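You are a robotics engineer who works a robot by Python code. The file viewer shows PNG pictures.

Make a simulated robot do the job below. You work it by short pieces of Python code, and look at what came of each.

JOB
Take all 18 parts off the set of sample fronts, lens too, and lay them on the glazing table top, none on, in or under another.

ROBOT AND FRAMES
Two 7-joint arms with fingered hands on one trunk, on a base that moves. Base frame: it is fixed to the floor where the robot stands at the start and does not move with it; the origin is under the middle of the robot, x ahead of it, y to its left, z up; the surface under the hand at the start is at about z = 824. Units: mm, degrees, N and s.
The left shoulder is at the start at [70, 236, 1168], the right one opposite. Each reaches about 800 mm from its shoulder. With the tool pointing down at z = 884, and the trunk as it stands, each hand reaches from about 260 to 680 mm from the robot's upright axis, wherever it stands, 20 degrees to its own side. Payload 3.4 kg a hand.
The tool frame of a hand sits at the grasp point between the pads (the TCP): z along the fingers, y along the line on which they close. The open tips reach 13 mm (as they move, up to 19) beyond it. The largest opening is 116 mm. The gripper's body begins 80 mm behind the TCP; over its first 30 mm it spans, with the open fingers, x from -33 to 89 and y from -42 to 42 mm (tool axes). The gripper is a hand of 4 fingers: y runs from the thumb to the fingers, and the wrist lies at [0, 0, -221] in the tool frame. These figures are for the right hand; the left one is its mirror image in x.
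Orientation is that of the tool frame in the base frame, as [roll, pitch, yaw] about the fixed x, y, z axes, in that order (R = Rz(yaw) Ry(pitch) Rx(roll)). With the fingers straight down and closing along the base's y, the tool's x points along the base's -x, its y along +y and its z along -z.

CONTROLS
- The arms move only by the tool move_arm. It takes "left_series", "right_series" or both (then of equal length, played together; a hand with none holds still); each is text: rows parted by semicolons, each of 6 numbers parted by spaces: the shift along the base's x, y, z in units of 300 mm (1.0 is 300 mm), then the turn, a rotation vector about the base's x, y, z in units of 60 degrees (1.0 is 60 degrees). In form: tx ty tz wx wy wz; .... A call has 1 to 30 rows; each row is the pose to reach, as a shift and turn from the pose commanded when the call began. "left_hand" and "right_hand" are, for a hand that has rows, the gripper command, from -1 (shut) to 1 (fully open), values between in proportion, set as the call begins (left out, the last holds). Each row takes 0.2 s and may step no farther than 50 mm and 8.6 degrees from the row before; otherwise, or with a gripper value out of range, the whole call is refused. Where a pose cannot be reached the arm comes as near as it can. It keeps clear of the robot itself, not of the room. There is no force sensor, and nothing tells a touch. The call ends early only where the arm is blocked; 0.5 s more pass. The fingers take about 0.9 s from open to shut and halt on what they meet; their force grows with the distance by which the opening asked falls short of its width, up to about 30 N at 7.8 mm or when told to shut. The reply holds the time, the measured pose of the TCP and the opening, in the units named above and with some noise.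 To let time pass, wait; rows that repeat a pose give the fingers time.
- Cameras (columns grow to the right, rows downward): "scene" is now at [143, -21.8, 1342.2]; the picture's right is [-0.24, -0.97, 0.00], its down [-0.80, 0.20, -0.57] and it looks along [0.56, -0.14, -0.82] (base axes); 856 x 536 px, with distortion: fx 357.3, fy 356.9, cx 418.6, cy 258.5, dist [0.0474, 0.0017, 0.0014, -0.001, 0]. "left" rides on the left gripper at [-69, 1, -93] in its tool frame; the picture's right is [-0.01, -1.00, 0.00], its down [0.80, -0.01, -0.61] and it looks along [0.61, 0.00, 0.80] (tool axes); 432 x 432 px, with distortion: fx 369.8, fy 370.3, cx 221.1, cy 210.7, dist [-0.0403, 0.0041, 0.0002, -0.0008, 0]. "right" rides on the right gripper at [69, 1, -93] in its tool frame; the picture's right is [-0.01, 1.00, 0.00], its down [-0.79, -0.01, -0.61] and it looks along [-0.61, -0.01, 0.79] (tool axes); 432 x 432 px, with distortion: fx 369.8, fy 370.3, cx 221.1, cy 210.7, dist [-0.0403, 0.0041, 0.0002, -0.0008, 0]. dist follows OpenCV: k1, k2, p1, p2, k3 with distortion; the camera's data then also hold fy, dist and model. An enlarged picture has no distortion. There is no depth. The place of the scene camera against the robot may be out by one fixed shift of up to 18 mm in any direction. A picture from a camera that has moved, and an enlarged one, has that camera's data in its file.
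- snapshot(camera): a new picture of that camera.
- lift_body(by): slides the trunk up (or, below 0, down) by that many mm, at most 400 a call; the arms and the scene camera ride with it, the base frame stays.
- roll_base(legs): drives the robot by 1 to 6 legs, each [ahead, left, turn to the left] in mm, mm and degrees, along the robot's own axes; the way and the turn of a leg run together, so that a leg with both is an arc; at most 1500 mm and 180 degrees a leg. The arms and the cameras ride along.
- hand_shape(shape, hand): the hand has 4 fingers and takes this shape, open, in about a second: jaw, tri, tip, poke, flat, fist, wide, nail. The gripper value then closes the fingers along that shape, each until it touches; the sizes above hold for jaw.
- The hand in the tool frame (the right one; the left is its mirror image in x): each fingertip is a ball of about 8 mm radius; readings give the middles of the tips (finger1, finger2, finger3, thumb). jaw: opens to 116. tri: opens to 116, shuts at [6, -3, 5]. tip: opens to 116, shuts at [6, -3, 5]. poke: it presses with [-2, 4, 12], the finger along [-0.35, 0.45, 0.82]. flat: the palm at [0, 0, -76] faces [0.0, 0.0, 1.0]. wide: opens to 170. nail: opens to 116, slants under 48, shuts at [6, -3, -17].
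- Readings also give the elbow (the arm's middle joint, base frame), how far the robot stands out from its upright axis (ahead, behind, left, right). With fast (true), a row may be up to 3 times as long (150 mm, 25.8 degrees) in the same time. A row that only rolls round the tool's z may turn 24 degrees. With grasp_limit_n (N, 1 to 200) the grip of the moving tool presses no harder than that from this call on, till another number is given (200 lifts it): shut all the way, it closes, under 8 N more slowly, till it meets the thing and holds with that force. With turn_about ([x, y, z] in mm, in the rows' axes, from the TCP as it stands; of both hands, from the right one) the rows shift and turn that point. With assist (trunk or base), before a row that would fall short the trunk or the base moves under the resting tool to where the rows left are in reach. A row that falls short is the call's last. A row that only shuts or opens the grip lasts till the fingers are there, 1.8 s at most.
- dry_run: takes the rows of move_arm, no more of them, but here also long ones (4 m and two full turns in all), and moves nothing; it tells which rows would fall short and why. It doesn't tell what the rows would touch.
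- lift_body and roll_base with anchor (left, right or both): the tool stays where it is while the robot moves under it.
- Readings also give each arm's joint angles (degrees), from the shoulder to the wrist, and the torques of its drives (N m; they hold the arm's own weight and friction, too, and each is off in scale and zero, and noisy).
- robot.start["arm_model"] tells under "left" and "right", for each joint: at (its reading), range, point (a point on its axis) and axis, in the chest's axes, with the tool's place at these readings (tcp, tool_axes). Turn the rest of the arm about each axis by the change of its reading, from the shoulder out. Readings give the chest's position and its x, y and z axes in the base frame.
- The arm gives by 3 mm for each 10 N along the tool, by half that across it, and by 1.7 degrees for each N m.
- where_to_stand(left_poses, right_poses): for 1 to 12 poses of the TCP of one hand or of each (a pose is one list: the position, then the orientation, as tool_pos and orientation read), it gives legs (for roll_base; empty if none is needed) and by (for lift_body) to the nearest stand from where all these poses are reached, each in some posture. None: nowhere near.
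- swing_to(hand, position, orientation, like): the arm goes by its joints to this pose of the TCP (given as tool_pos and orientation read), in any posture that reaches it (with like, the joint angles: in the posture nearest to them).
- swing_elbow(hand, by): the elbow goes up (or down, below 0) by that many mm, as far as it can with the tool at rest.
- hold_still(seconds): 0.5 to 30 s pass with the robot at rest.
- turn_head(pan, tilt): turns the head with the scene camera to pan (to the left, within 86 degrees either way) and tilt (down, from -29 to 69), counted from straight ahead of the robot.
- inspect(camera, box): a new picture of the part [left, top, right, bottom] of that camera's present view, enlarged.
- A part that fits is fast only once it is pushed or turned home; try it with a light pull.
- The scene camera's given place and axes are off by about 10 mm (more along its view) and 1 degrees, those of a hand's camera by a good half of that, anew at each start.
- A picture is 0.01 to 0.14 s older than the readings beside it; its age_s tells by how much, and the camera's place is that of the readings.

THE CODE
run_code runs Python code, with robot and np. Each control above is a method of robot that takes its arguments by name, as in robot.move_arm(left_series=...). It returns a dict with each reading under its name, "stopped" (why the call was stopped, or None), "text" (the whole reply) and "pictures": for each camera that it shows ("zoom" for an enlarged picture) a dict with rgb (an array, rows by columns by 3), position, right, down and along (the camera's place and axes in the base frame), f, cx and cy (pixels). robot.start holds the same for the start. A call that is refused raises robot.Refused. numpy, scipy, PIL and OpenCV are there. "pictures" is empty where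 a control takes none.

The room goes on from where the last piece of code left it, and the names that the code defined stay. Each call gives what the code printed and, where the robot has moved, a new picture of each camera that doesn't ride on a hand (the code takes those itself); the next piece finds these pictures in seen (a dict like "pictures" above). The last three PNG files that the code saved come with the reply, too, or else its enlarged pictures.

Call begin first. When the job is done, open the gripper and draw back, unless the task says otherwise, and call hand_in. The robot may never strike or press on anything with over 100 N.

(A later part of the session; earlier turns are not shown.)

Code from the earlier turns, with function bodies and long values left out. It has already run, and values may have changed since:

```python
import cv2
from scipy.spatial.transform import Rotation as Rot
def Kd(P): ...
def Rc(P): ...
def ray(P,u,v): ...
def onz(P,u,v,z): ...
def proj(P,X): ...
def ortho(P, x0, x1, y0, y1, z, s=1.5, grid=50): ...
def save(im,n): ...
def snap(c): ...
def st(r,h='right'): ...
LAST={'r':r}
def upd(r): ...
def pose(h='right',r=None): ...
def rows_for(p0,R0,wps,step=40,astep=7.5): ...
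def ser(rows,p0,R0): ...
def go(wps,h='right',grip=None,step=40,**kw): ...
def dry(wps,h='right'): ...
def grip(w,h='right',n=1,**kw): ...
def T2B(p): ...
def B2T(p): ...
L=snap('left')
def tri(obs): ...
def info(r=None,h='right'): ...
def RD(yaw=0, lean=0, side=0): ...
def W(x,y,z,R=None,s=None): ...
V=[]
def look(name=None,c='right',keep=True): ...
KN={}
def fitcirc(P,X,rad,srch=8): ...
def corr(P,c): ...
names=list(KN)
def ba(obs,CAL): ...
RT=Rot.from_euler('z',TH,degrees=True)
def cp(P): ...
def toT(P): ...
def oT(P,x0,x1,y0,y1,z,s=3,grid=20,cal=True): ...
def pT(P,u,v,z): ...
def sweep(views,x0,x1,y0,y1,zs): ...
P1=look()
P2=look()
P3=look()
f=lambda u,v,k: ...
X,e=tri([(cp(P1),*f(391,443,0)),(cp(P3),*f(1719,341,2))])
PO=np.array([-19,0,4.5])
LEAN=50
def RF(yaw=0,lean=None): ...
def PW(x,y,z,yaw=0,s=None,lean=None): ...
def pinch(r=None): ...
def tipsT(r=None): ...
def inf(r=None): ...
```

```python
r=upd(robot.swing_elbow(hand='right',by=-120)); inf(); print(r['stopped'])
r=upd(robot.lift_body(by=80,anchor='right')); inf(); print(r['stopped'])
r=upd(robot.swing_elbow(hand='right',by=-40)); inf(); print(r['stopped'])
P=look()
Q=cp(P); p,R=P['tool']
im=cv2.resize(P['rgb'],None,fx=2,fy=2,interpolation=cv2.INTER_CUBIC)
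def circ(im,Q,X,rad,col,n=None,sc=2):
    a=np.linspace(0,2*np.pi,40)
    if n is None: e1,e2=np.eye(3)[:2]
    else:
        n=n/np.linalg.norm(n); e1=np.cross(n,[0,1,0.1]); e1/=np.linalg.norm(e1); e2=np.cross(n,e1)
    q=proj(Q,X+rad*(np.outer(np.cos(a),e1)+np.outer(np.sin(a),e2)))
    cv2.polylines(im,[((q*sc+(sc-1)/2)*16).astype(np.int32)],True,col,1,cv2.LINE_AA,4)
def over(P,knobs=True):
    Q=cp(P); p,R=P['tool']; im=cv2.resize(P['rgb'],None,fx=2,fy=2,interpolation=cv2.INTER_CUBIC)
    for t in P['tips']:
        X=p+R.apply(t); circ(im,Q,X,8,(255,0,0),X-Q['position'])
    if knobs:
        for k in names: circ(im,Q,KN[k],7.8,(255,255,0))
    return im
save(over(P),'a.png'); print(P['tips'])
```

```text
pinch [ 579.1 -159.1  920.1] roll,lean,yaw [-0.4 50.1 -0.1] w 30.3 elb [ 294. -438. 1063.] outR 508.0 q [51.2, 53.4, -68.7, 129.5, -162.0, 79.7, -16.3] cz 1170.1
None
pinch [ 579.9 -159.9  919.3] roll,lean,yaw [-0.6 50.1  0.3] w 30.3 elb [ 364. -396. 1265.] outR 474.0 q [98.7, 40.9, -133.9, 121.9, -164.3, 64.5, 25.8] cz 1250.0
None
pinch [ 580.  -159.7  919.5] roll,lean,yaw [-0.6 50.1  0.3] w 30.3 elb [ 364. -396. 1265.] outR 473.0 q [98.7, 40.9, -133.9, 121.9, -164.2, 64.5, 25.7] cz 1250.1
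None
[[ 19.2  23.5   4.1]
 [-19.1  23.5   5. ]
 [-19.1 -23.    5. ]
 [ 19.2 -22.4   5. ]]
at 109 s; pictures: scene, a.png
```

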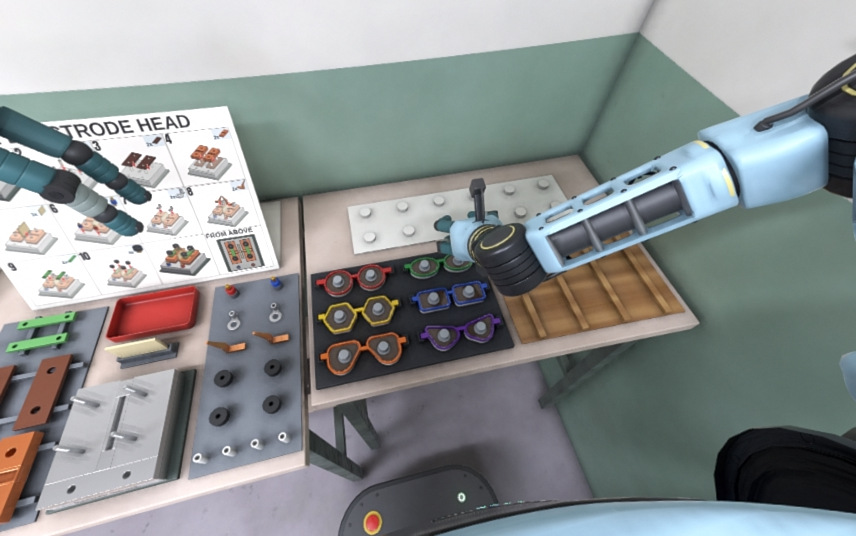

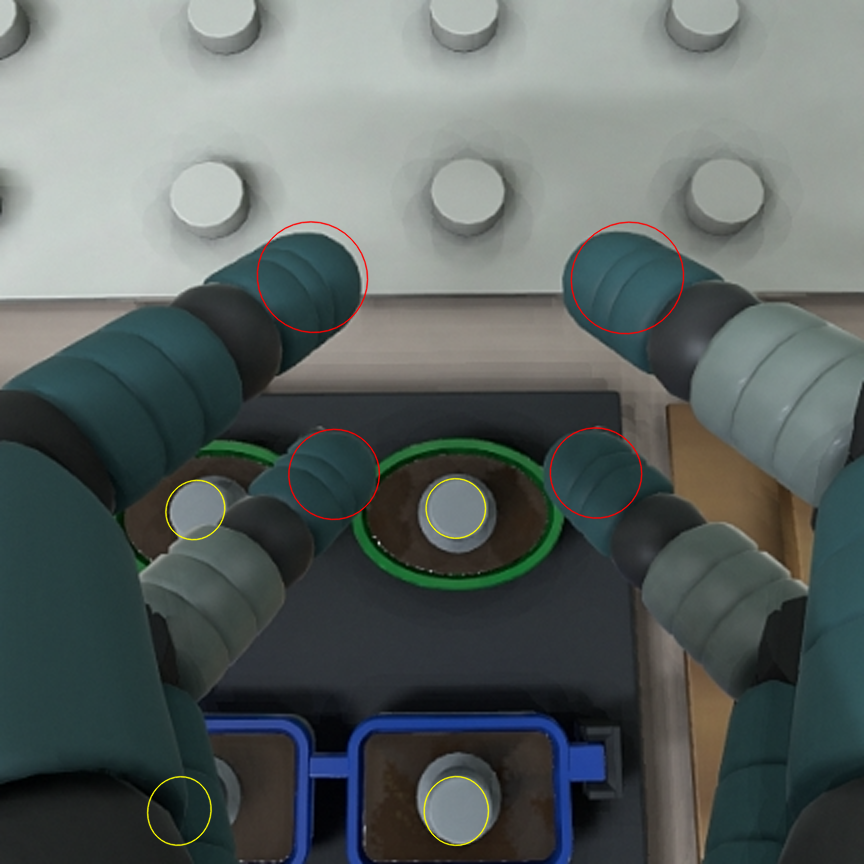

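```python
AM=robot.start['arm_model']['right']
q0=np.array(AM['at']);PT=np.array(AM['point']);AX=np.array(AM['axis']);AX/=np.linalg.norm(AX,axis=1)[:,None];RG=np.array(AM['range'])
TC0=np.array(AM['tcp']);TR0=Rot.from_matrix(np.array(AM['tool_axes']).T).as_matrix()
def rod(a,t):
    K=np.array([[0,-a[2],a[1]],[a[2],0,-a[0]],[-a[1],a[0],0]]); return np.eye(3)+np.sin(t)*K+(1-np.cos(t))*K@K
def fk(q):
    R=np.eye(3);t=np.zeros(3);ps=[];ax=[]
    for i in range(7):
        ps.append(R@PT[i]+t);ax.append(R@AX[i])
        Ri=rod(AX[i],np.radians(q[i]-q0[i])); t=t+R@(PT[i]-Ri@PT[i]); R=R@Ri
    return R@TC0+t,R@TR0,np.array(ps),np.array(ax)
def jac(p,ps,ax): return np.vstack([np.cross(ax,p-ps).T/200,ax.T])
def ik(pc,Rcm,q,it=40):
    q=np.array(q,float)
    for _ in range(it):
        p,R,ps,ax=fk(q); e=np.r_[(pc-p)/200,Rot.from_matrix(Rcm@R.T).as_rotvec()]
        if np.linalg.norm(e)<1e-3: return q,ps
        J=jac(p,ps,ax); d=J.T@np.linalg.solve(J@J.T+1e-3*np.eye(6),e); d*=min(1,0.4/np.abs(d).max()); q+=np.degrees(d)
    return None,None
def manifold(wp,stand,q):
    # stand: x,y,heading (table frame), chest z ; returns rows of q, elbow(T), margin
    Rs=Rot.from_euler('z',stand[2],degrees=True); o=np.array([stand[0],stand[1],stand[3]])
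    pc=Rs.inv().apply(B2T(wp[0])-o); Rcm=(Rs.inv()*RT.inv()*wp[1]).as_matrix()
    qs,ps=ik(pc,Rcm,q,80)
    if qs is None: return []
    out=[]
    for sg in (1,-1):
        qq=qs.copy(); prev=None
        for k in range(22):
            p,R,ps,ax=fk(qq); n=np.linalg.svd(jac(p,ps,ax))[2][-1]
            if prev is None: n*=sg*np.sign(n[2])
            elif n@prev<0: n=-n
            prev=n
            w=(qq+180)%360-180
            out.append((w,Rs.apply(ps[3])+o,np.minimum(w-RG[:,0],RG[:,1]-w)))
            qq,_=ik(pc,Rcm,qq+n*10)
            if qq is None: break
    return out
r=LAST['r']; qn=np.array(r['right_joint angles']); p,R,ps,ax=fk(qn)
print(np.array(r['chest position'])+p@np.array(r['chest axes']),r['right_tool_pos'], B2T(r['chest position']))
QS=[100,40,-100,90,-110,70,0]
def best(wp,stand):
    m=manifold(wp,stand,QS)
    ok=[a for a in m if a[2].min()>3 and a[1][1]>-480 and a[1][2]>950 and a[0][5]>10]
    if not ok: return 'none' if m else 'unreach'
    b=max(ok,key=lambda a:a[2].min())
    return 'n=%d ez %d..%d best m=%d q=%s e=%s'%(len(ok),min(a[1][2] for a in ok),max(a[1][2] for a in ok),b[2].min(),b[0].round(),b[1].round())
for lean in (50,40):
  for stand in [(71,0,0,1170),(-80,0,0,1170),(-80,0,0,1070),(71,0,20,1170)]:
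    print('lean',lean,stand)
    for n,a in dict(pR=(434,-157,852,0),oL=(434,78,852,0),gR=(581,-159,852,0),rL=(581,77,852,0),m1=(637,-130,838,0),m6=(637,-440,838,0),b1=(817,50,832,0),b4=(817,-440,832,0),lf=(703,70,832,90),rf=(703,-480,832,-90)).items():
        print('  ',n,best(PW(*a,lean=lean),stand))
```

```text
[600.46 -81.54 939.33] [604.5, -81.5, 937.0] [  71.68   -0.26 1250.1 ]
lean 50 (71, 0, 0, 1170)
   pR none
   oL n=8 ez 1065..1205 best m=14 q=[  85.   -9. -117.  110. -145.   98.   39.] e=[ 402. -169. 1136.]
   gR n=1 ez 1224..1224 best m=3 q=[ 108.   33. -143.  121. -160.   60.   34.] e=[ 370. -371. 1225.]
   rL n=9 ez 1081..1222 best m=19 q=[  87.   -3. -116.   89. -144.   76.   22.] e=[ 408. -197. 1146.]
   m1 n=7 ez 1124..1216 best m=8 q=[ 101.   27. -136.  106. -155.   55.   28.] e=[ 389. -342. 1199.]
   m6 n=6 ez 956..1047 best m=30 q=[   6.   64.  -17.   95. -133.   35.  -68.] e=[ 178. -479. 1048.]
   b1 unreach
   b4 unreach
   lf unreach
   rf unreach
lean 50 (-80, 0, 0, 1170)
   pR n=2 ez 1206..1225 best m=4 q=[ 108.   32. -142.  120. -160.   60.   34.] e=[ 221. -368. 1225.]
   oL n=9 ez 1081..1221 best m=19 q=[  87.   -3. -116.   88. -144.   76.   22.] e=[ 257. -195. 1146.]
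   gR n=12 ez 1043..1204 best m=18 q=[  95.   28. -126.   84. -146.   42.    8.] e=[ 240. -343. 1175.]
   rL n=9 ez 1075..1144 best m=11 q=[  74.  -12. -100.   43. -147.   55.   -9.] e=[ 237. -152. 1096.]
   m1 n=13 ez 985..1170 best m=26 q=[  85.   16. -119.   59. -137.   36.   -6.] e=[ 254. -287. 1135.]
   m6 n=24 ez 1013..1138 best m=41 q=[  75.   44. -101.   43.  -78.   18.  -94.] e=[ 195. -405. 1109.]
   b1 unreach
   b4 unreach
   lf unreach
   rf unreach
lean 50 (-80, 0, 0, 1070)
   pR n=15 ez 956..1196 best m=15 q=[ 101.   51. -113.  129. -146.   70.    4.] e=[ 176. -434. 1096.]
   oL n=13 ez 990..1216 best m=25 q=[  94.    2. -104.   96. -138.   83.   13.] e=[ 260. -218. 1083.]
   gR n=14 ez 962..1174 best m=30 q=[ 101.   35. -116.   91. -134.   50.   -9.] e=[ 223. -372. 1106.]
   rL n=12 ez 1003..1131 best m=16 q=[  81.   -7.  -89.   55. -145.   67.  -17.] e=[ 252. -176. 1032.]
   m1 n=14 ez 961..1143 best m=33 q=[  92.   23. -107.   70. -131.   47.  -19.] e=[ 249. -319. 1072.]
   m6 n=19 ez 950..1109 best m=54 q=[ 81.  52. -89.  57. -98.  32. -82.] e=[ 174. -435. 1041.]
   b1 unreach
   b4 unreach
   lf unreach
   rf unreach
lean 50 (71, 0, 20, 1170)
   pR none
   oL n=9 ez 1128..1276 best m=17 q=[  99.   -2. -128.  123. -129.   98.   64.] e=[ 458.  -76. 1198.]
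   gR none
   rL n=10 ez 1091..1252 best m=20 q=[  94.   19. -124.  110. -143.   84.   37.] e=[ 488. -171. 1176.]
   m1 none
   m6 n=25 ez 1001..1273 best m=32 q=[  2. 113. -61. 106. 132.  21.  76.] e=[ 313. -441. 1255.]
   b1 n=15 ez 984..1163 best m=26 q=[  85.   16. -121.   55. -135.   47.    5.] e=[ 483. -158. 1132.]
   b4 n=20 ez 983..1134 best m=55 q=[ 63.  75. -91.  57. -80.  13. -90.] e=[ 383. -411. 1125.]
   lf n=20 ez 977..1167 best m=14 q=[  46.   28.  -37.   58.  -91.   66. -158.] e=[ 436. -237. 1013.]
   rf n=25 ez 980..1167 best m=32 q=[  81.   60. -114.   57. -124.   81.   31.] e=[ 436. -357. 1134.]
lean 40 (71, 0, 0, 1170)
   pR none
   oL n=11 ez 1030..1243 best m=20 q=[  82.   -3. -110.  110. -140.   94.   30.] e=[ 405. -196. 1124.]
   gR n=15 ez 1008..1236 best m=18 q=[  96.   44. -123.  118. -145.   60.    7.] e=[ 350. -410. 1179.]
   rL n=12 ez 1049..1243 best m=23 q=[  84.    0. -107.   86. -137.   75.   10.] e=[ 408. -210. 1132.]
   m1 n=15 ez 1008..1241 best m=24 q=[  93.   33. -121.  101. -140.   55.    4.] e=[ 380. -365. 1171.]
   m6 n=7 ez 954..1053 best m=38 q=[  19.   64.  -25.   91. -125.   48.  -74.] e=[ 205. -476. 1054.]
   b1 unreach
   b4 unreach
   lf unreach
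   rf unreach
lean 40 (-80, 0, 0, 1170)
   pR n=15 ez 1007..1236 best m=19 q=[  96.   44. -122.  117. -145.   60.    7.] e=[ 202. -407. 1179.]
   oL n=12 ez 1050..1242 best m=22 q=[  84.   -0. -107.   85. -137.   74.    9.] e=[ 257. -208. 1132.]
   gR n=16 ez 1007..1221 best m=36 q=[  87.   29. -110.   77. -128.   47.  -20.] e=[ 237. -347. 1147.]
   rL n=4 ez 1095..1109 best m=3 q=[  73.  -20.  -87.   25. -139.   55.  -30.] e=[ 224. -117. 1100.]
   m1 n=17 ez 1017..1168 best m=36 q=[  75.   14.  -93.   48. -127.   46.  -39.] e=[ 250. -275. 1101.]
   m6 n=26 ez 1076..1120 best m=19 q=[  75.   32.  -94.   22.  -72.   35. -108.] e=[ 224. -357. 1104.]
   b1 unreach
   b4 unreach
   lf unreach
   rf unreach
lean 40 (-80, 0, 0, 1070)
   pR n=15 ez 957..1200 best m=21 q=[  64.   50.  -69.  123. -140.   84.  -22.] e=[ 169. -427.  995.]
   oL n=16 ez 957..1225 best m=26 q=[  84.    3.  -90.   90. -136.   88.   -2.] e=[ 259. -224. 1041.]
   gR n=15 ez 955..1171 best m=42 q=[  91.   34.  -98.   83. -122.   59.  -30.] e=[ 229. -365. 1073.]
   rL n=14 ez 1006..1111 best m=10 q=[  86.  -12.  -90.   41. -128.   65.  -28.] e=[ 246. -149. 1052.]
   m1 n=17 ez 959..1138 best m=41 q=[  88.   19.  -96.   58. -118.   54.  -39.] e=[ 254. -297. 1058.]
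   m6 n=24 ez 975..1109 best m=39 q=[ 87.  43. -97.  41. -83.  43. -93.] e=[ 206. -401. 1058.]
   b1 unreach
   b4 unreach
   lf unreach
   rf unreach
lean 40 (71, 0, 20, 1170)
   pR none
   oL n=14 ez 1054..1313 best m=19 q=[  98.    8. -122.  125. -127.   91.   54.] e=[ 475. -118. 1196.]
   gR n=20 ez 1056..1177 best m=8 q=[ 105.   79. -137.  135. -155.   65.    8.] e=[ 374. -423. 1169.]
   rL n=13 ez 1040..1262 best m=27 q=[  91.   25. -115.  108. -136.   80.   26.] e=[ 489. -198. 1162.]
   m1 n=17 ez 1029..1194 best m=13 q=[  97.   67. -127.  121. -150.   61.    9.] e=[ 418. -383. 1168.]
   m6 n=19 ez 985..1227 best m=38 q=[  51.  108.  -89.  103. -118.   16.  -48.] e=[ 264. -467. 1206.]
   b1 n=18 ez 1018..1154 best m=37 q=[  81.   15. -109.   45. -121.   49.  -18.] e=[ 480. -149. 1120.]
   b4 n=27 ez 1012..1160 best m=45 q=[ 71.  69. -96.  47. -72.  28. -98.] e=[ 406. -391. 1127.]
   lf n=24 ez 986..1152 best m=23 q=[  57.   31.  -57.   59.  -87.   63. -149.] e=[ 458. -239. 1049.]
   rf n=25 ez 990..1183 best m=36 q=[  78.   65. -104.   57. -121.   79.   23.] e=[ 423. -375. 1134.]
at 109 s; pictures: none, as the robot has not moved
```

```python
for n,(u,v) in dict(shelf_foot=(835,390),shelf2=(742,408),stool1=(382,571),stool2=(487,574),basket=(300,603)).items(): print(n,B2T(onz(L,u/2,v/2,0)),B2T(onz(L,u/2,v/2,120)))
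L2=snap('left'); save(cv2.resize(L2['rgb'],None,fx=2,fy=2),'l.png')
save(cv2.resize(np.hstack([V[6]['rgb'][280:],V[7]['rgb'][280:]]),None,fx=2,fy=2),'a.png')
```

```text
shelf_foot [-370.85 -555.91    0.  ] [-288.41 -474.72  120.  ]
shelf2 [-419.94 -375.8     0.  ] [-332.66 -312.42  120.  ]
stool1 [-930.47  377.74    0.  ] [-792.72  366.63  120.  ]
stool2 [-936.92  119.75    0.  ] [-798.53  134.15  120.  ]
basket [-1056.99   590.63     0.  ] [-906.74  558.48  120.  ]
at 109 s; pictures: l.png, a.png
```

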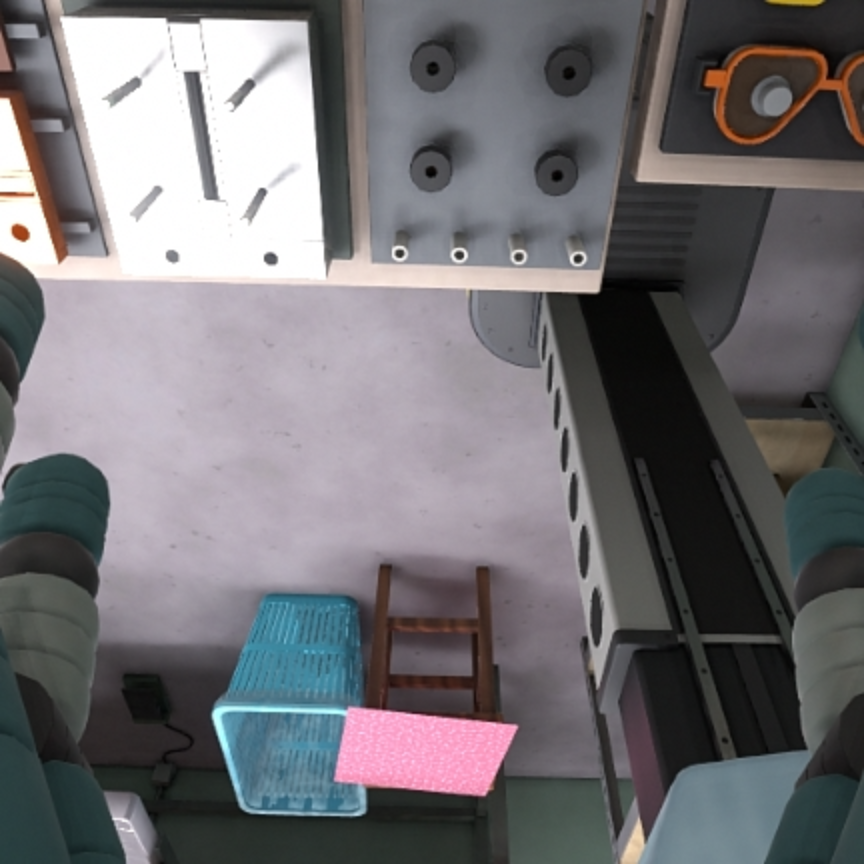

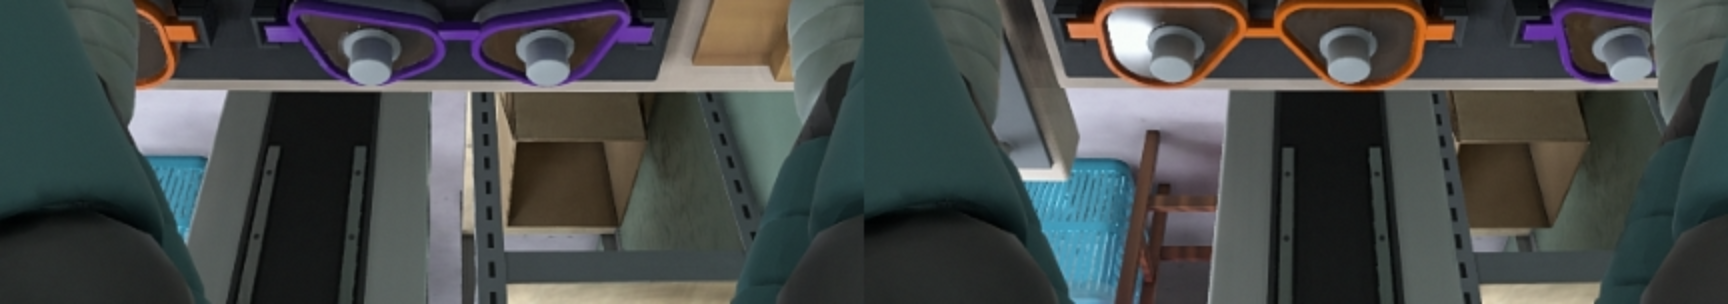

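```python
r=upd(robot.roll_base(legs=[[-130,0,0]],anchor='right')); inf(); print(r['stopped'],B2T(r['chest position']))
r=upd(robot.lift_body(by=-140,anchor='right')); inf(); print(r['stopped'])
def goto(x,y,z,yaw=0,s=None,tol=0.6,n=2,lean=None,**kw):
    r=go([PW(x,y,z,yaw,s,lean)],**kw)
    for i in range(n):
        if r['stopped']: break
        if np.linalg.norm(pinch()-[x,y,z])<tol: break
        r=go([PW(x,y,z,yaw,s,lean)])
    return r
r=goto(581,-159.4,900); inf()
def look(name=None,keep=False,wait=0.5):
    r=upd(robot.hold_still(seconds=wait))
    P=snap('right'); P['tool']=pose('right'); P['tips']=np.array(r['right_fingertips'])
    if keep: V.append(P)
    if name: save(cv2.resize(P['rgb'],None,fx=2,fy=2,interpolation=cv2.INTER_CUBIC),name)
    return P
def knob(P,k):
    f=fitcirc(cp(P),KN[k],7.8,10)
    return B2T(onz(cp(P),*f[0],KN[k][2])),f[1]
P=look(); print(knob(P,'gR'),B2T(KN['gR'])); save(over(P),'a.png')
```

```text
pinch [ 580.2 -158.8  919.5] roll,lean,yaw [-0.6 50.1  0.3] w 30.3 elb [ 261. -349. 1263.] outR 427.0 q [98.6, 29.3, -131.8, 91.8, -150.2, 44.6, 16.0] cz 1243.7
None [ -58.08   -0.62 1243.7 ]
pinch [ 579.9 -158.6  919.8] roll,lean,yaw [-0.6 50.1  0.3] w 30.3 elb [ 233. -367. 1203.] outR 446.0 q [118.4, 33.8, -130.4, 100.8, -127.8, 47.4, -0.2] cz 1106.4
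None
pinch [ 580.2 -156.6  900. ] roll,lean,yaw [-0.  50.  -0.1] w 30.3 elb [ 237. -374. 1179.] outR 451.0 q [113.0, 35.5, -126.5, 100.0, -131.5, 48.8, -0.7] cz 1103.3
(array([ 581.84, -158.42,  855.44]), np.float64(3.1076877768209386)) [ 581.01 -159.36  855.44]
at 118 s; pictures: scene, a.png
```

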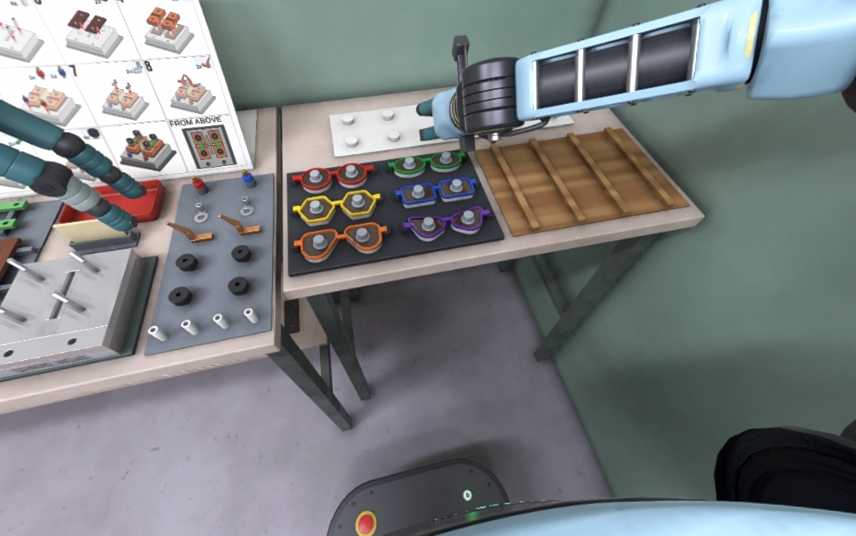

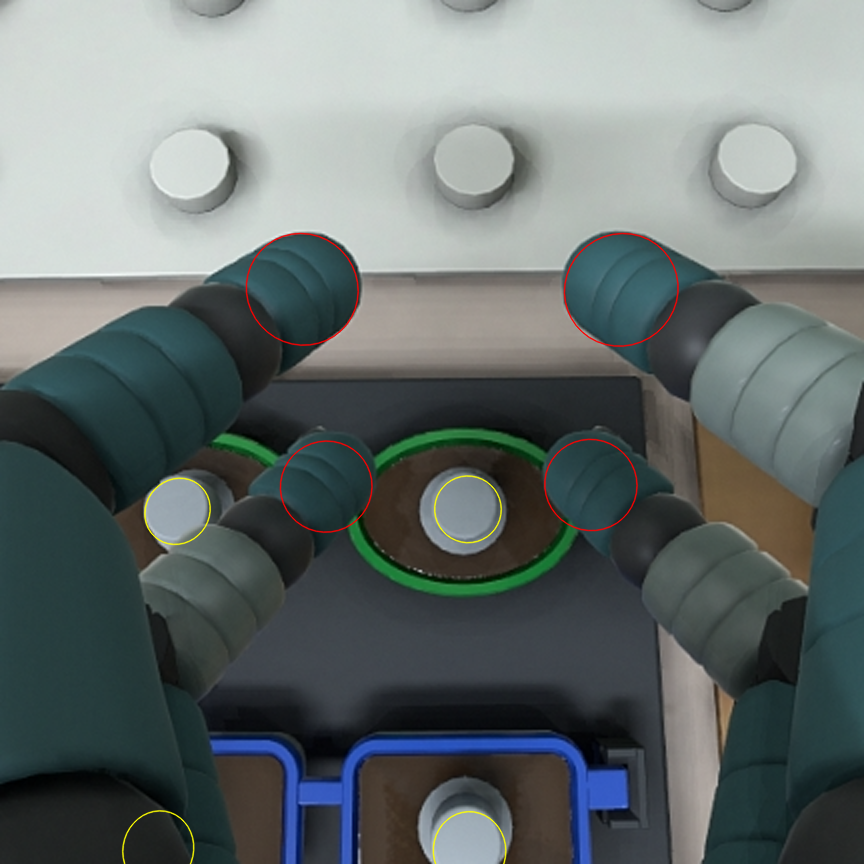

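```python
def rel(P,k):
    # knob relative to the pinch, table axes, independent of position noise
    Q=cp(P); f=fitcirc(Q,KN[k],7.8,12); X=onz(Q,*f[0],KN[k][2])
    Rcam=Rc(P); Rt=Rcam@RC0.T; pt=np.array(P['position'])-Rt@C0
    return B2T(X-(pt+Rt@PO)),B2T(pt+Rt@PO),f[1]
C0=np.mean([P_['tool'][1].inv().apply(P_['position']-P_['tool'][0]) for P_ in V],0)
RC0=Rot.from_matrix([P_['tool'][1].inv().as_matrix()@Rc(P_) for P_ in V]).mean().as_matrix()
print(C0,np.std([P_['tool'][1].inv().apply(P_['position']-P_['tool'][0]) for P_ in V],0))
for i in range(4):
    P=look(); print(pinch(),rel(P,'gR'))
def step(d,**kw):
    d=T2B(d)/300
    return upd(robot.move_arm(right_series='%.5f %.5f %.5f 0 0 0'%tuple(d),**kw))
for d in ([0,-1,0],[0,-1,0],[1,0,0],[0,0,-10],[0,0,-10]):
    step(d); a=pinch(); P=look(); print(d,a,pinch(),rel(P,'gR'))
```

```text
[ 68.67   0.54 -93.2 ] [0.98 0.94 1.11]
[ 580.13 -156.57  899.95] (array([ -0.7 ,  -1.21, -43.78]), array([ 582.54, -157.21,  899.22]), np.float64(3.0834083751734385))
[ 580.13 -156.57  899.95] (array([ -0.69,  -1.19, -43.78]), array([ 582.53, -157.31,  899.22]), np.float64(3.0566097706299584))
[ 580.13 -156.57  899.85] (array([ -0.68,  -1.23, -43.78]), array([ 582.54, -157.21,  899.22]), np.float64(3.0247436384463953))
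[ 580.13 -156.57  899.85] (array([ -0.7 ,  -1.21, -43.78]), array([ 582.54, -157.21,  899.22]), np.float64(3.0489606625127363))
[0, -1, 0] [ 582.89 -159.35  900.05] [ 582.96 -159.56  900.15] (array([ -1.3 ,   0.26, -44.99]), array([ 583.51, -159.05,  900.43]), np.float64(3.6366039999763027))
[0, -1, 0] [ 582.96 -159.56  900.15] [ 582.98 -159.46  900.15] (array([ -1.31,   0.21, -44.89]), array([ 583.5 , -159.06,  900.33]), np.float64(3.469194222353666))
[1, 0, 0] [ 582.98 -159.46  900.15] [ 582.98 -159.46  900.15] (array([ -1.29,   0.21, -44.89]), array([ 583.5 , -159.06,  900.33]), np.float64(3.3698793717993394))
[0, 0, -10] [ 582.4  -159.99  889.25] [ 582.19 -160.07  889.05] (array([ -1.18,   0.53, -33.07]), array([ 582.25, -159.34,  888.51]), np.float64(1.8566215228663805))
[0, 0, -10] [ 581.14 -160.43  879.15] [ 581.15 -160.33  878.85] (array([ -0.99,   0.41, -23.6 ]), array([ 582.42, -158.57,  879.04]), np.float64(1.429184360186137))
at 125 s; pictures: scene
```

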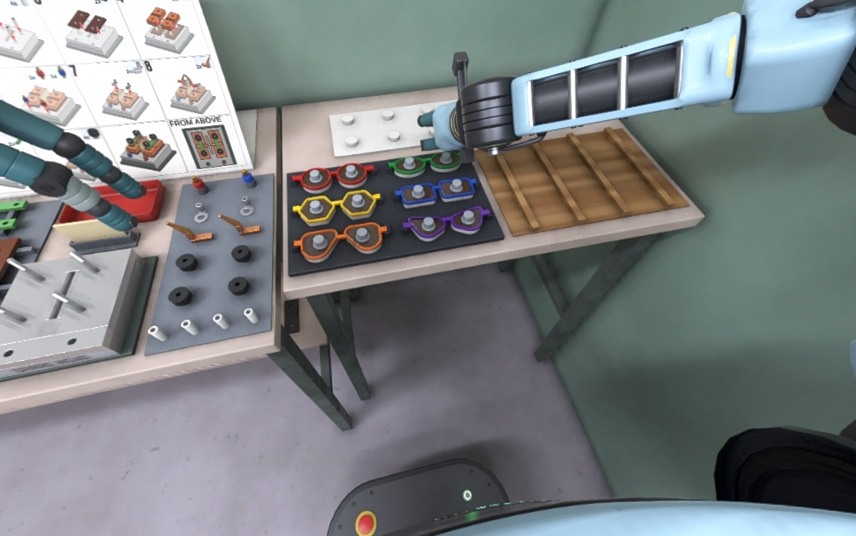

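```python
def camtool(P):
    Rt=Rc(P)@RC0.T; return np.array(P['position'])-Rt@C0,Rot.from_matrix(Rt)
for zf in (841,842,843,844,845):
    print(zf,[round(np.mean([fitcirc(cp(V[i]),np.r_[KN[k][:2],zf],rad,0)[1] for i,k in [(0,'bR'),(0,'bL'),(0,'pR'),(0,'pL'),(6,'gL'),(6,'gR'),(7,'rL'),(7,'rR'),(1,'yR'),(1,'yL'),(4,'bR')]]),2) for rad in (10.25,10.5,10.75,11,11.25)])
# joint fit of flange height by triangulation
for k,vs in dict(bR=[0,4,5,6],yR=[1,2,3,7],gL=[0,3,4,5,6]).items():
    o=[]
    for i in vs:
        f=fitcirc(cp(V[i]),np.r_[KN[k][:2],843],10.9,3)
        if f: o.append((cp(V[i]),*f[0]))
    X,e=tri(o); print(k,B2T(X),np.abs(e).max())
P=look(); P['tool']=camtool(P); P['tips']=np.array([[19,23.1,4.7],[-19,23.1,4.7],[-19,-23.1,4.7],[19,-23.1,4.7]])
save(over(P),'a.png')
```

```text
841 [np.float64(-7.78), np.float64(-7.2), np.float64(-6.8), np.float64(-6.73), np.float64(-7.01)]
842 [np.float64(-7.71), np.float64(-6.78), np.float64(-6.11), np.float64(-5.86), np.float64(-6.07)]
843 [np.float64(-8.08), np.float64(-6.89), np.float64(-5.96), np.float64(-5.48), np.float64(-5.5)]
844 [np.float64(-8.56), np.float64(-7.46), np.float64(-6.37), np.float64(-5.68), np.float64(-5.45)]
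845 [np.float64(-8.6), np.float64(-7.7), np.float64(-7.0), np.float64(-6.32), np.float64(-5.97)]
bR [ 508.12 -158.79  843.87] 2.535734388199458
yR [508.08  11.25 843.84] 1.593480518344677
gL [581.27 -90.78 844.47] 2.7420790693976187
at 125 s; pictures: scene, a.png
```

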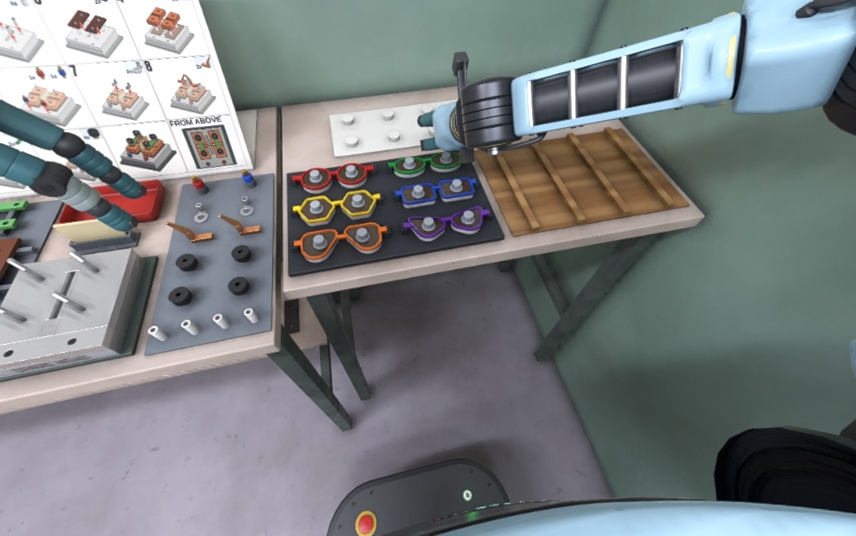

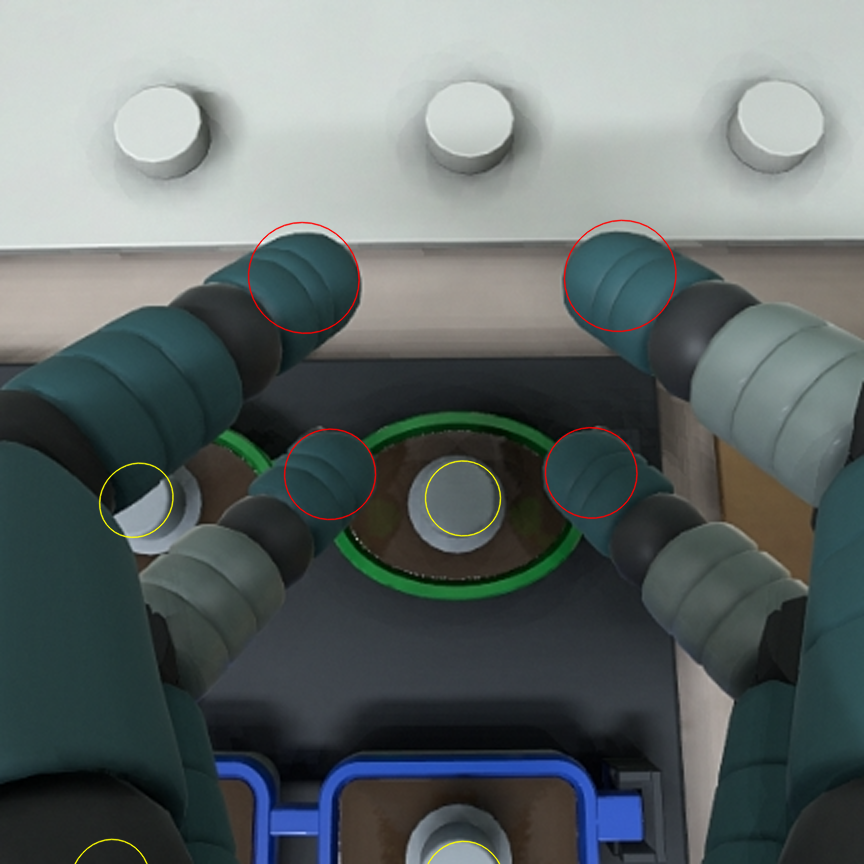

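```python
PO=np.array([-19.4,0,4.2])
def est():
    P=snap('right'); p,R=camtool(P); p2,R2=pose()
    return 0.75*p+0.25*p2,R,P
def estp():
    p,R,P=est(); return B2T(p+R.apply(PO))
def goE(wps,grip=None,step=40,**kw):
    p0,R0,_=est(); rows=rows_for(p0,R0,wps,step)
    while rows:
        ch,rows=rows[:30],rows[30:]
        a={'right_series':ser(ch,p0,R0)}
        if grip is not None: a['right_hand']=grip
        r=upd(robot.move_arm(**a,**kw))
        if r['stopped']: print('STOPPED',r['stopped']); return r
        p0,R0=ch[-1]
    return r
def goto(x,y,z,yaw=0,s=None,tol=1.0,n=2,lean=None,**kw):
    r=goE([PW(x,y,z,yaw,s,lean)],**kw)
    for i in range(n):
        if r['stopped']: break
        if np.linalg.norm(estp()-[x,y,z])<tol: break
        r=goE([PW(x,y,z,yaw,s,lean)])
    return r
def rmove(d,s=5,**kw):
    d=T2B(d); n=max(1,int(np.ceil(np.linalg.norm(d)/s)))
    r=upd(robot.move_arm(right_series='; '.join('%.5f %.5f %.5f 0 0 0'%tuple(d*i/n/300) for i in range(1,n+1)),**kw))
    if r['stopped']: print('STOPPED',r['stopped'])
    return r
def crop(P,box=(116,130,336,330),sc=3):
    return cv2.resize(P['rgb'][box[1]:box[3],box[0]:box[2]],None,fx=sc,fy=sc,interpolation=cv2.INTER_CUBIC)
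def tq(): return np.array(LAST['r']['right_joint torques'])
grip(24)
kx,ky,_=B2T(KN['gR'])
goto(kx,ky,866,s=10); print(estp())
goto(kx,ky,852.5,s=4); print(estp()); A1=look(); inf()
r=grip(0,n=2,grasp_limit_n=12); A2=look(); inf(); print(LAST['r']['right_fingertips'],estp())
save(np.hstack([crop(A1),crop(A2)]),'a.png')
```

```text
[ 581.54 -158.6   865.99]
[ 581.72 -158.74  852.2 ]
pinch [ 579.5 -158.6  851.8] roll,lean,yaw [-0.1 50.3  0. ] w 24.1 elb [ 246. -369. 1151.] outR 449.0 q [106.1, 34.7, -126.7, 98.3, -140.4, 48.1, 5.1] cz 1103.3
pinch [ 579.6 -158.7  851.8] roll,lean,yaw [-0.1 50.3  0. ] w 5.2 elb [ 246. -369. 1151.] outR 449.0 q [106.1, 34.7, -126.7, 98.3, -140.4, 48.1, 5.1] cz 1103.3
[[19.1, 6.0, 3.1], [-18.9, 12.7, 4.2], [-18.7, -13.7, 4.5], [18.3, -4.6, 2.7]] [ 581.77 -158.65  852.19]
at 133 s; pictures: scene, a.png
```

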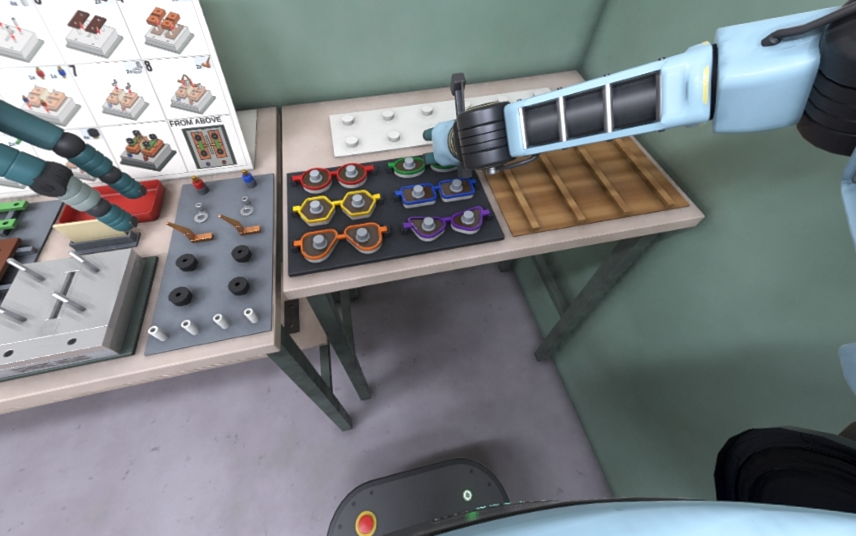

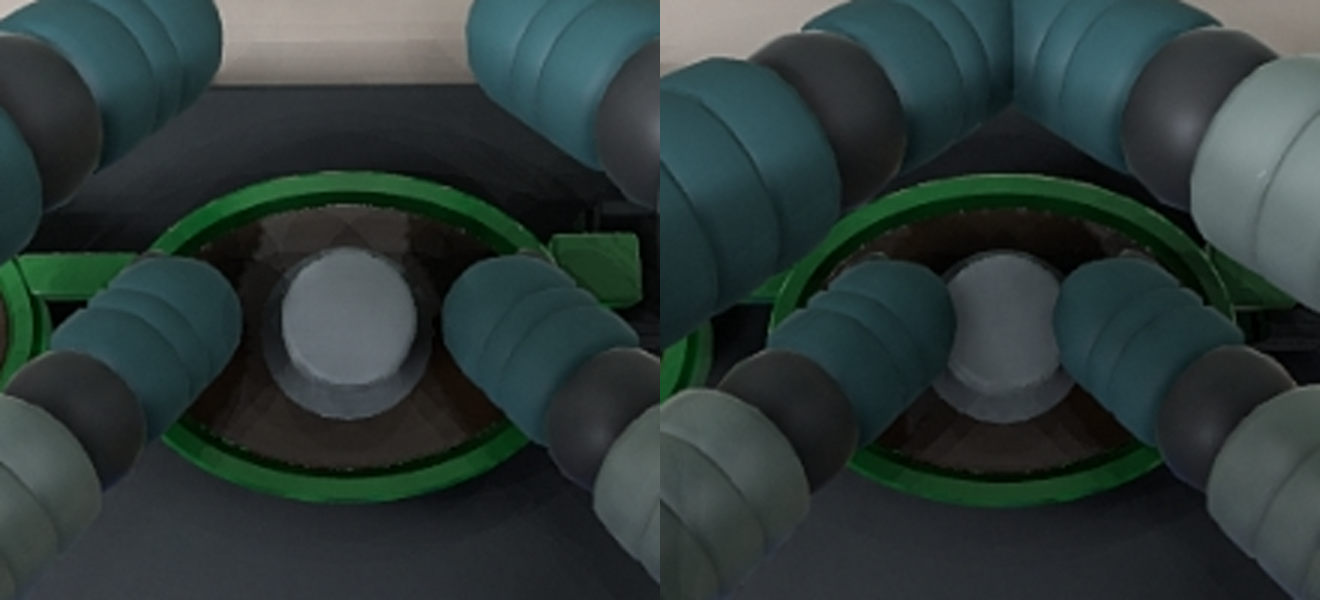

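```python
ims=[];t0=tq()
for d in (4,4,8):
    rmove([0,0,d],s=2); P=look(); ims.append(crop(P,(66,100,386,380),2)); print(estp(),tq()-t0,LAST['r']['right_fingertips'])
save(np.hstack(ims),'a.png')
Q=robot.inspect(camera='scene',box=[385,120,500,200])['pictures']['zoom']; save(Q['rgb'],'b.png')
```

```text
[ 581.15 -158.68  856.21] [ 0.21  0.61  0.15  0.38  0.05 -0.03  0.01] [[19.1, 6.0, 3.1], [-18.9, 12.7, 4.2], [-18.7, -13.7, 4.5], [18.3, -4.6, 2.7]]
[ 580.47 -159.22  859.51] [ 0.24  0.55 -0.12  0.08 -0.01 -0.08  0.05] [[19.1, 6.0, 3.1], [-18.9, 12.7, 4.2], [-18.7, -13.7, 4.5], [18.3, -4.6, 2.7]]
[ 579.92 -159.    869.16] [ 0.17  0.53  0.04  0.47 -0.03 -0.07  0.  ] [[19.1, 6.0, 3.1], [-18.9, 12.7, 4.2], [-18.7, -13.7, 4.5], [18.3, -4.6, 2.7]]
at 137 s; pictures: scene, a.png, b.png
```

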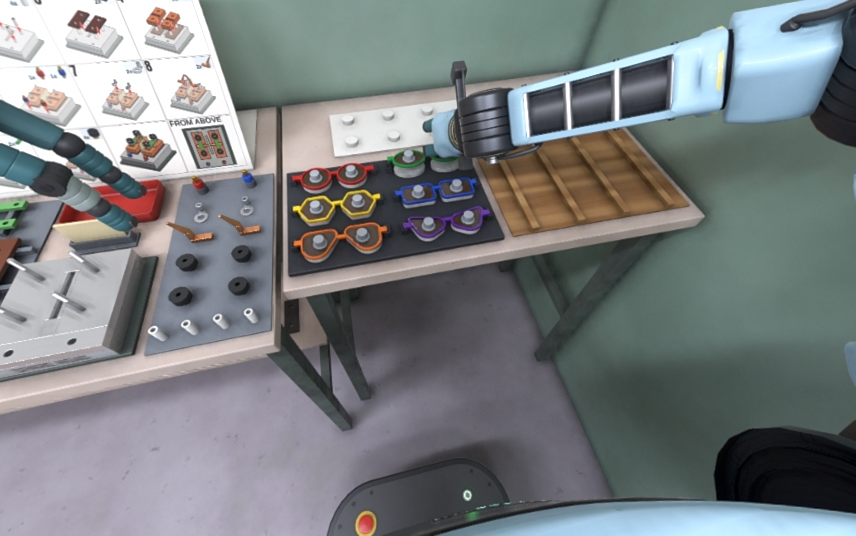

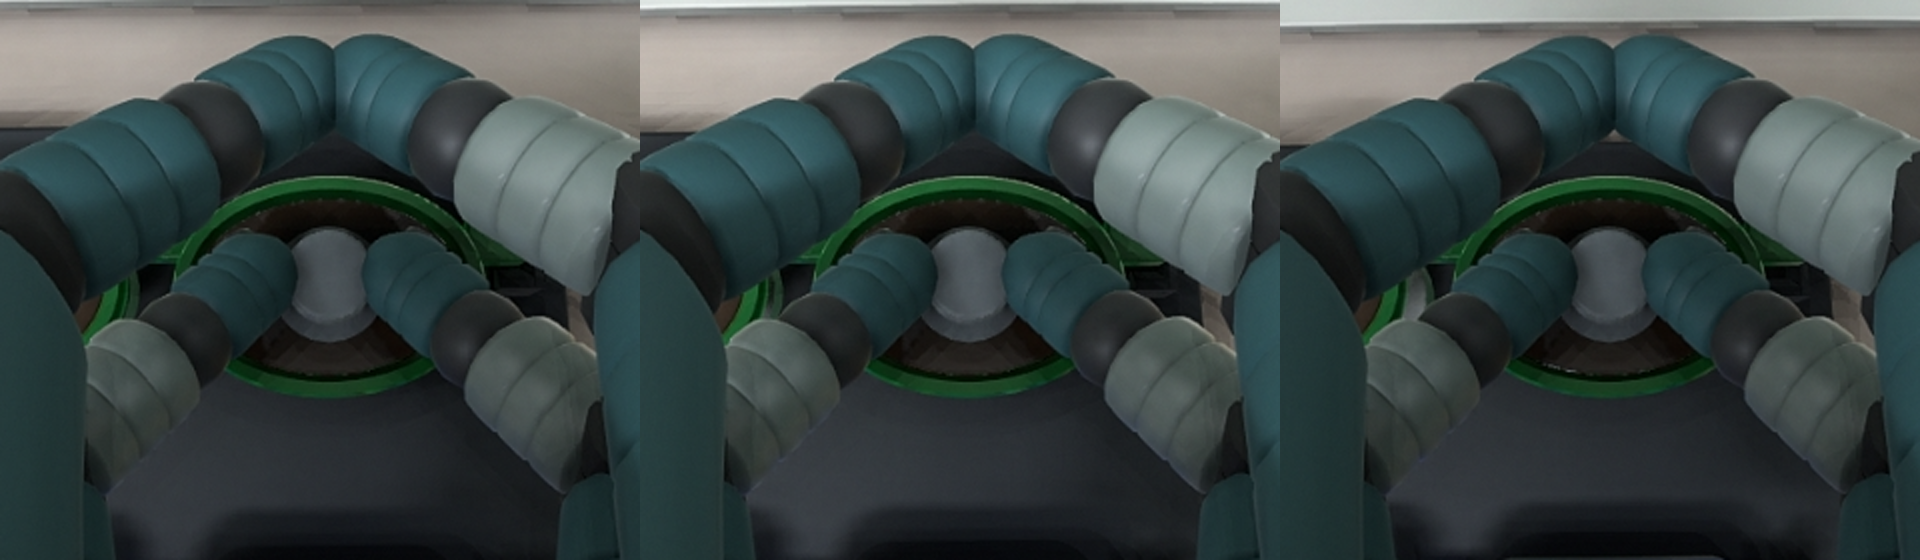

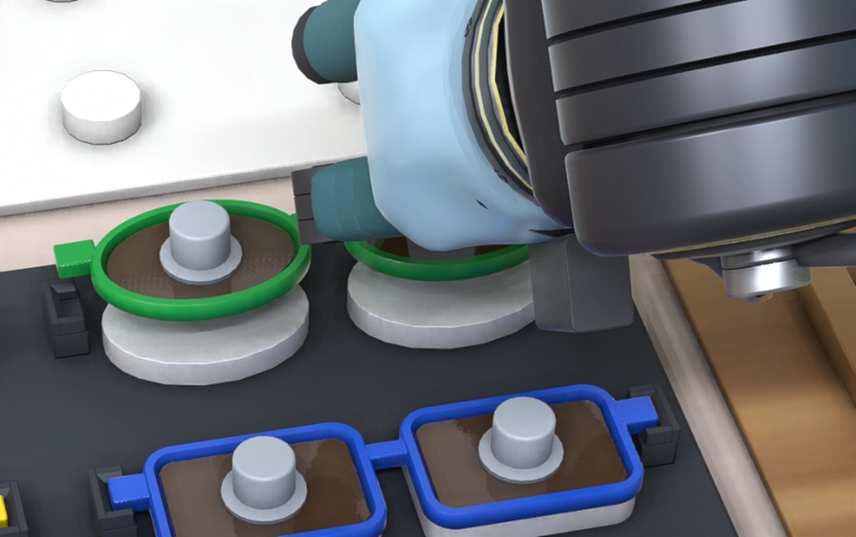

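```python
goto(581.7,-158.7,860,s=3,tol=0.7); print(estp())
goto(581.7,-158.7,852.3,s=2,tol=0.9); print(estp())
grip(24,n=2); A1=look()
rmove([0,0,50],s=10); A2=look(); A2['tool']=camtool(A2)
save(np.hstack([cv2.resize(A1['rgb'],None,fx=2,fy=2),over(A2)]),'a.png')
r=goE([PW(570,-150,960)]); inf()
Q=robot.inspect(camera='scene',box=[385,120,500,200])['pictures']['zoom']; save(Q['rgb'],'b.png')
```

```text
[ 580.46 -158.86  860.87]
[ 581.42 -157.54  853.51]
pinch [ 570.8 -151.6  959.1] roll,lean,yaw [ 0.1 50.   0. ] w 21.9 elb [ 222. -381. 1198.] outR 459.0 q [118.2, 37.8, -121.7, 103.1, -123.4, 53.7, -7.8] cz 1104.8
at 147 s; pictures: scene, a.png, b.png
```

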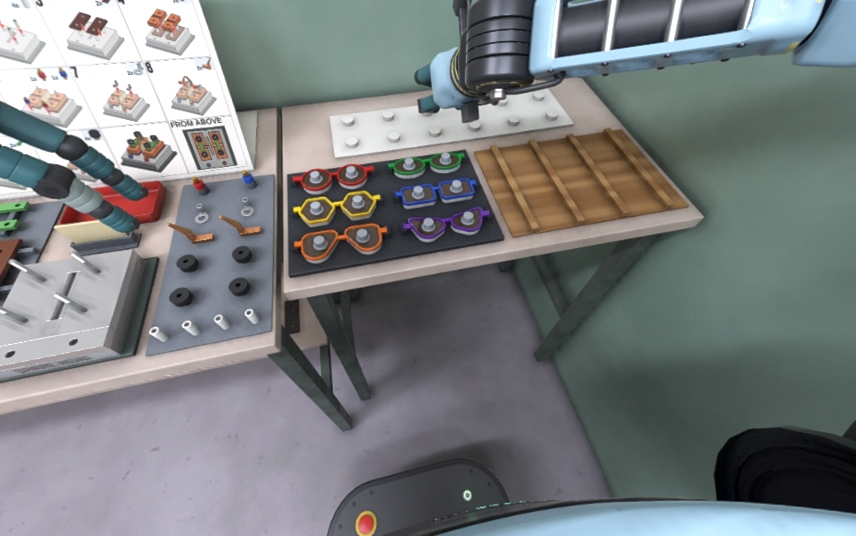

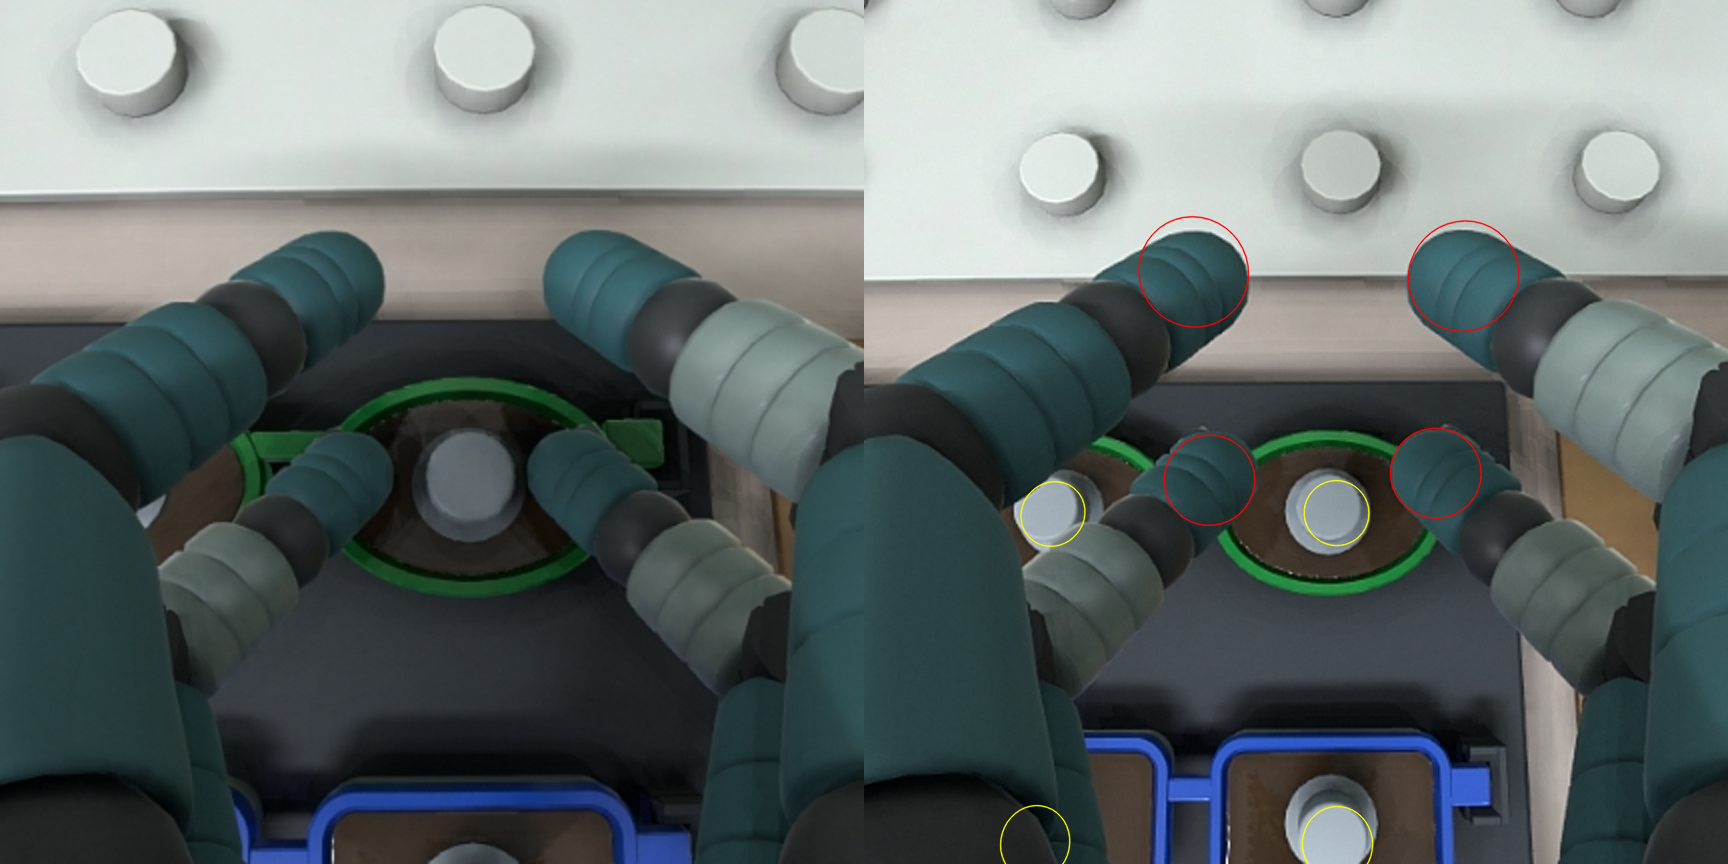

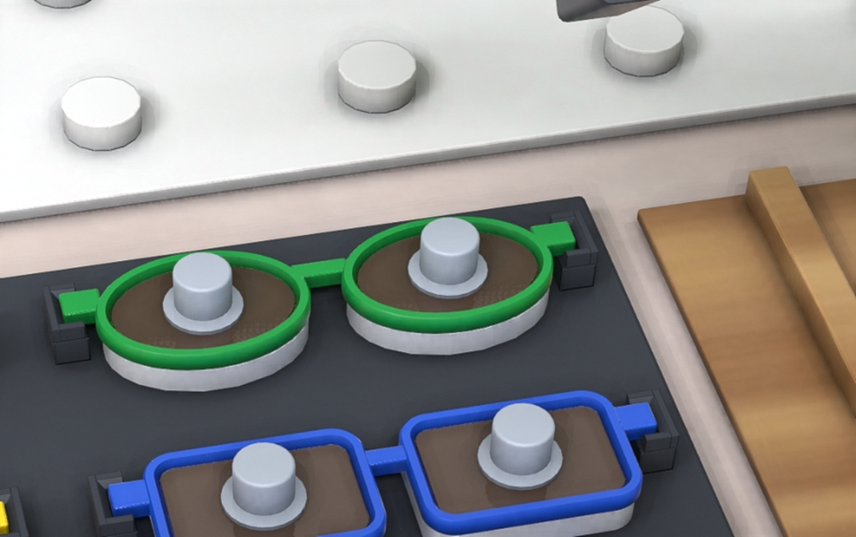

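```python
POA=np.array([18.7,0,4.0]); POB=np.array([-19.4,0,4.2]); PO=POB
r=goE([PW(490,-140,950,lean=10)]); inf()
r=upd(robot.lift_body(by=66)); r=upd(robot.roll_base(legs=[[130,0,0]])); inf(); print(B2T(r['chest position']),r['robot x, y, heading'])
PO=POA
kx,ky,_=B2T(KN['gR'])
r=goE([PW(kx,ky,960,-100.5,lean=-2)],grip=24/58-1); inf()
r=goto(kx,ky,885,-100.5,lean=-2); inf(); print(estp())
P=look(); P['tool']=camtool(P); save(over(P),'a.png')
def flange(P,k,X=None):
    Q=cp(P); X=KN[k] if X is None else X
    f=fitcirc(Q,X,7.8,10); return B2T(onz(Q,*f[0],X[2])),f[1]
print(flange(P,'gR'),flange(P,'gL'))
```

```text
pinch [ 489.  -138.1  948.8] roll,lean,yaw [-0.1 10.4 -0.1] w 21.9 elb [ 243. -348. 1204.] outR 425.0 q [115.9, 30.0, -113.9, 83.8, -74.8, 76.0, -40.1] cz 1103.5
pinch [ 619.9 -137.6 1015.9] roll,lean,yaw [-0.1 10.5 -0.2] w 21.9 elb [ 374. -346. 1270.] outR 425.0 q [116.1, 29.9, -114.5, 83.9, -74.6, 75.5, -40.0] cz 1171.8
[  72.78    1.21 1171.8 ] [68.8, 9.0, 7.9]
pinch [ 580.4 -159.5  959.3] roll,lean,yaw [  -0.1   -1.9 -100.6] w 21.9 elb [ 369. -354. 1274.] outR 434.0 q [117.6, 31.2, -124.7, 91.1, -64.8, 69.9, 59.6] cz 1172.5
pinch [ 580.7 -159.3  885.5] roll,lean,yaw [   0.2   -2.2 -100.8] w 21.9 elb [ 384. -347. 1239.] outR 428.0 q [109.5, 29.6, -127.6, 90.1, -70.2, 61.5, 61.2] cz 1172.5
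[ 580.62 -159.65  885.5 ]
(array([ 584.09, -159.82,  855.44]), np.float64(1.6711926939825283)) (array([585.46, -92.3 , 855.44]), np.float64(0.15386390918484327))
at 158 s; pictures: scene, a.png
```

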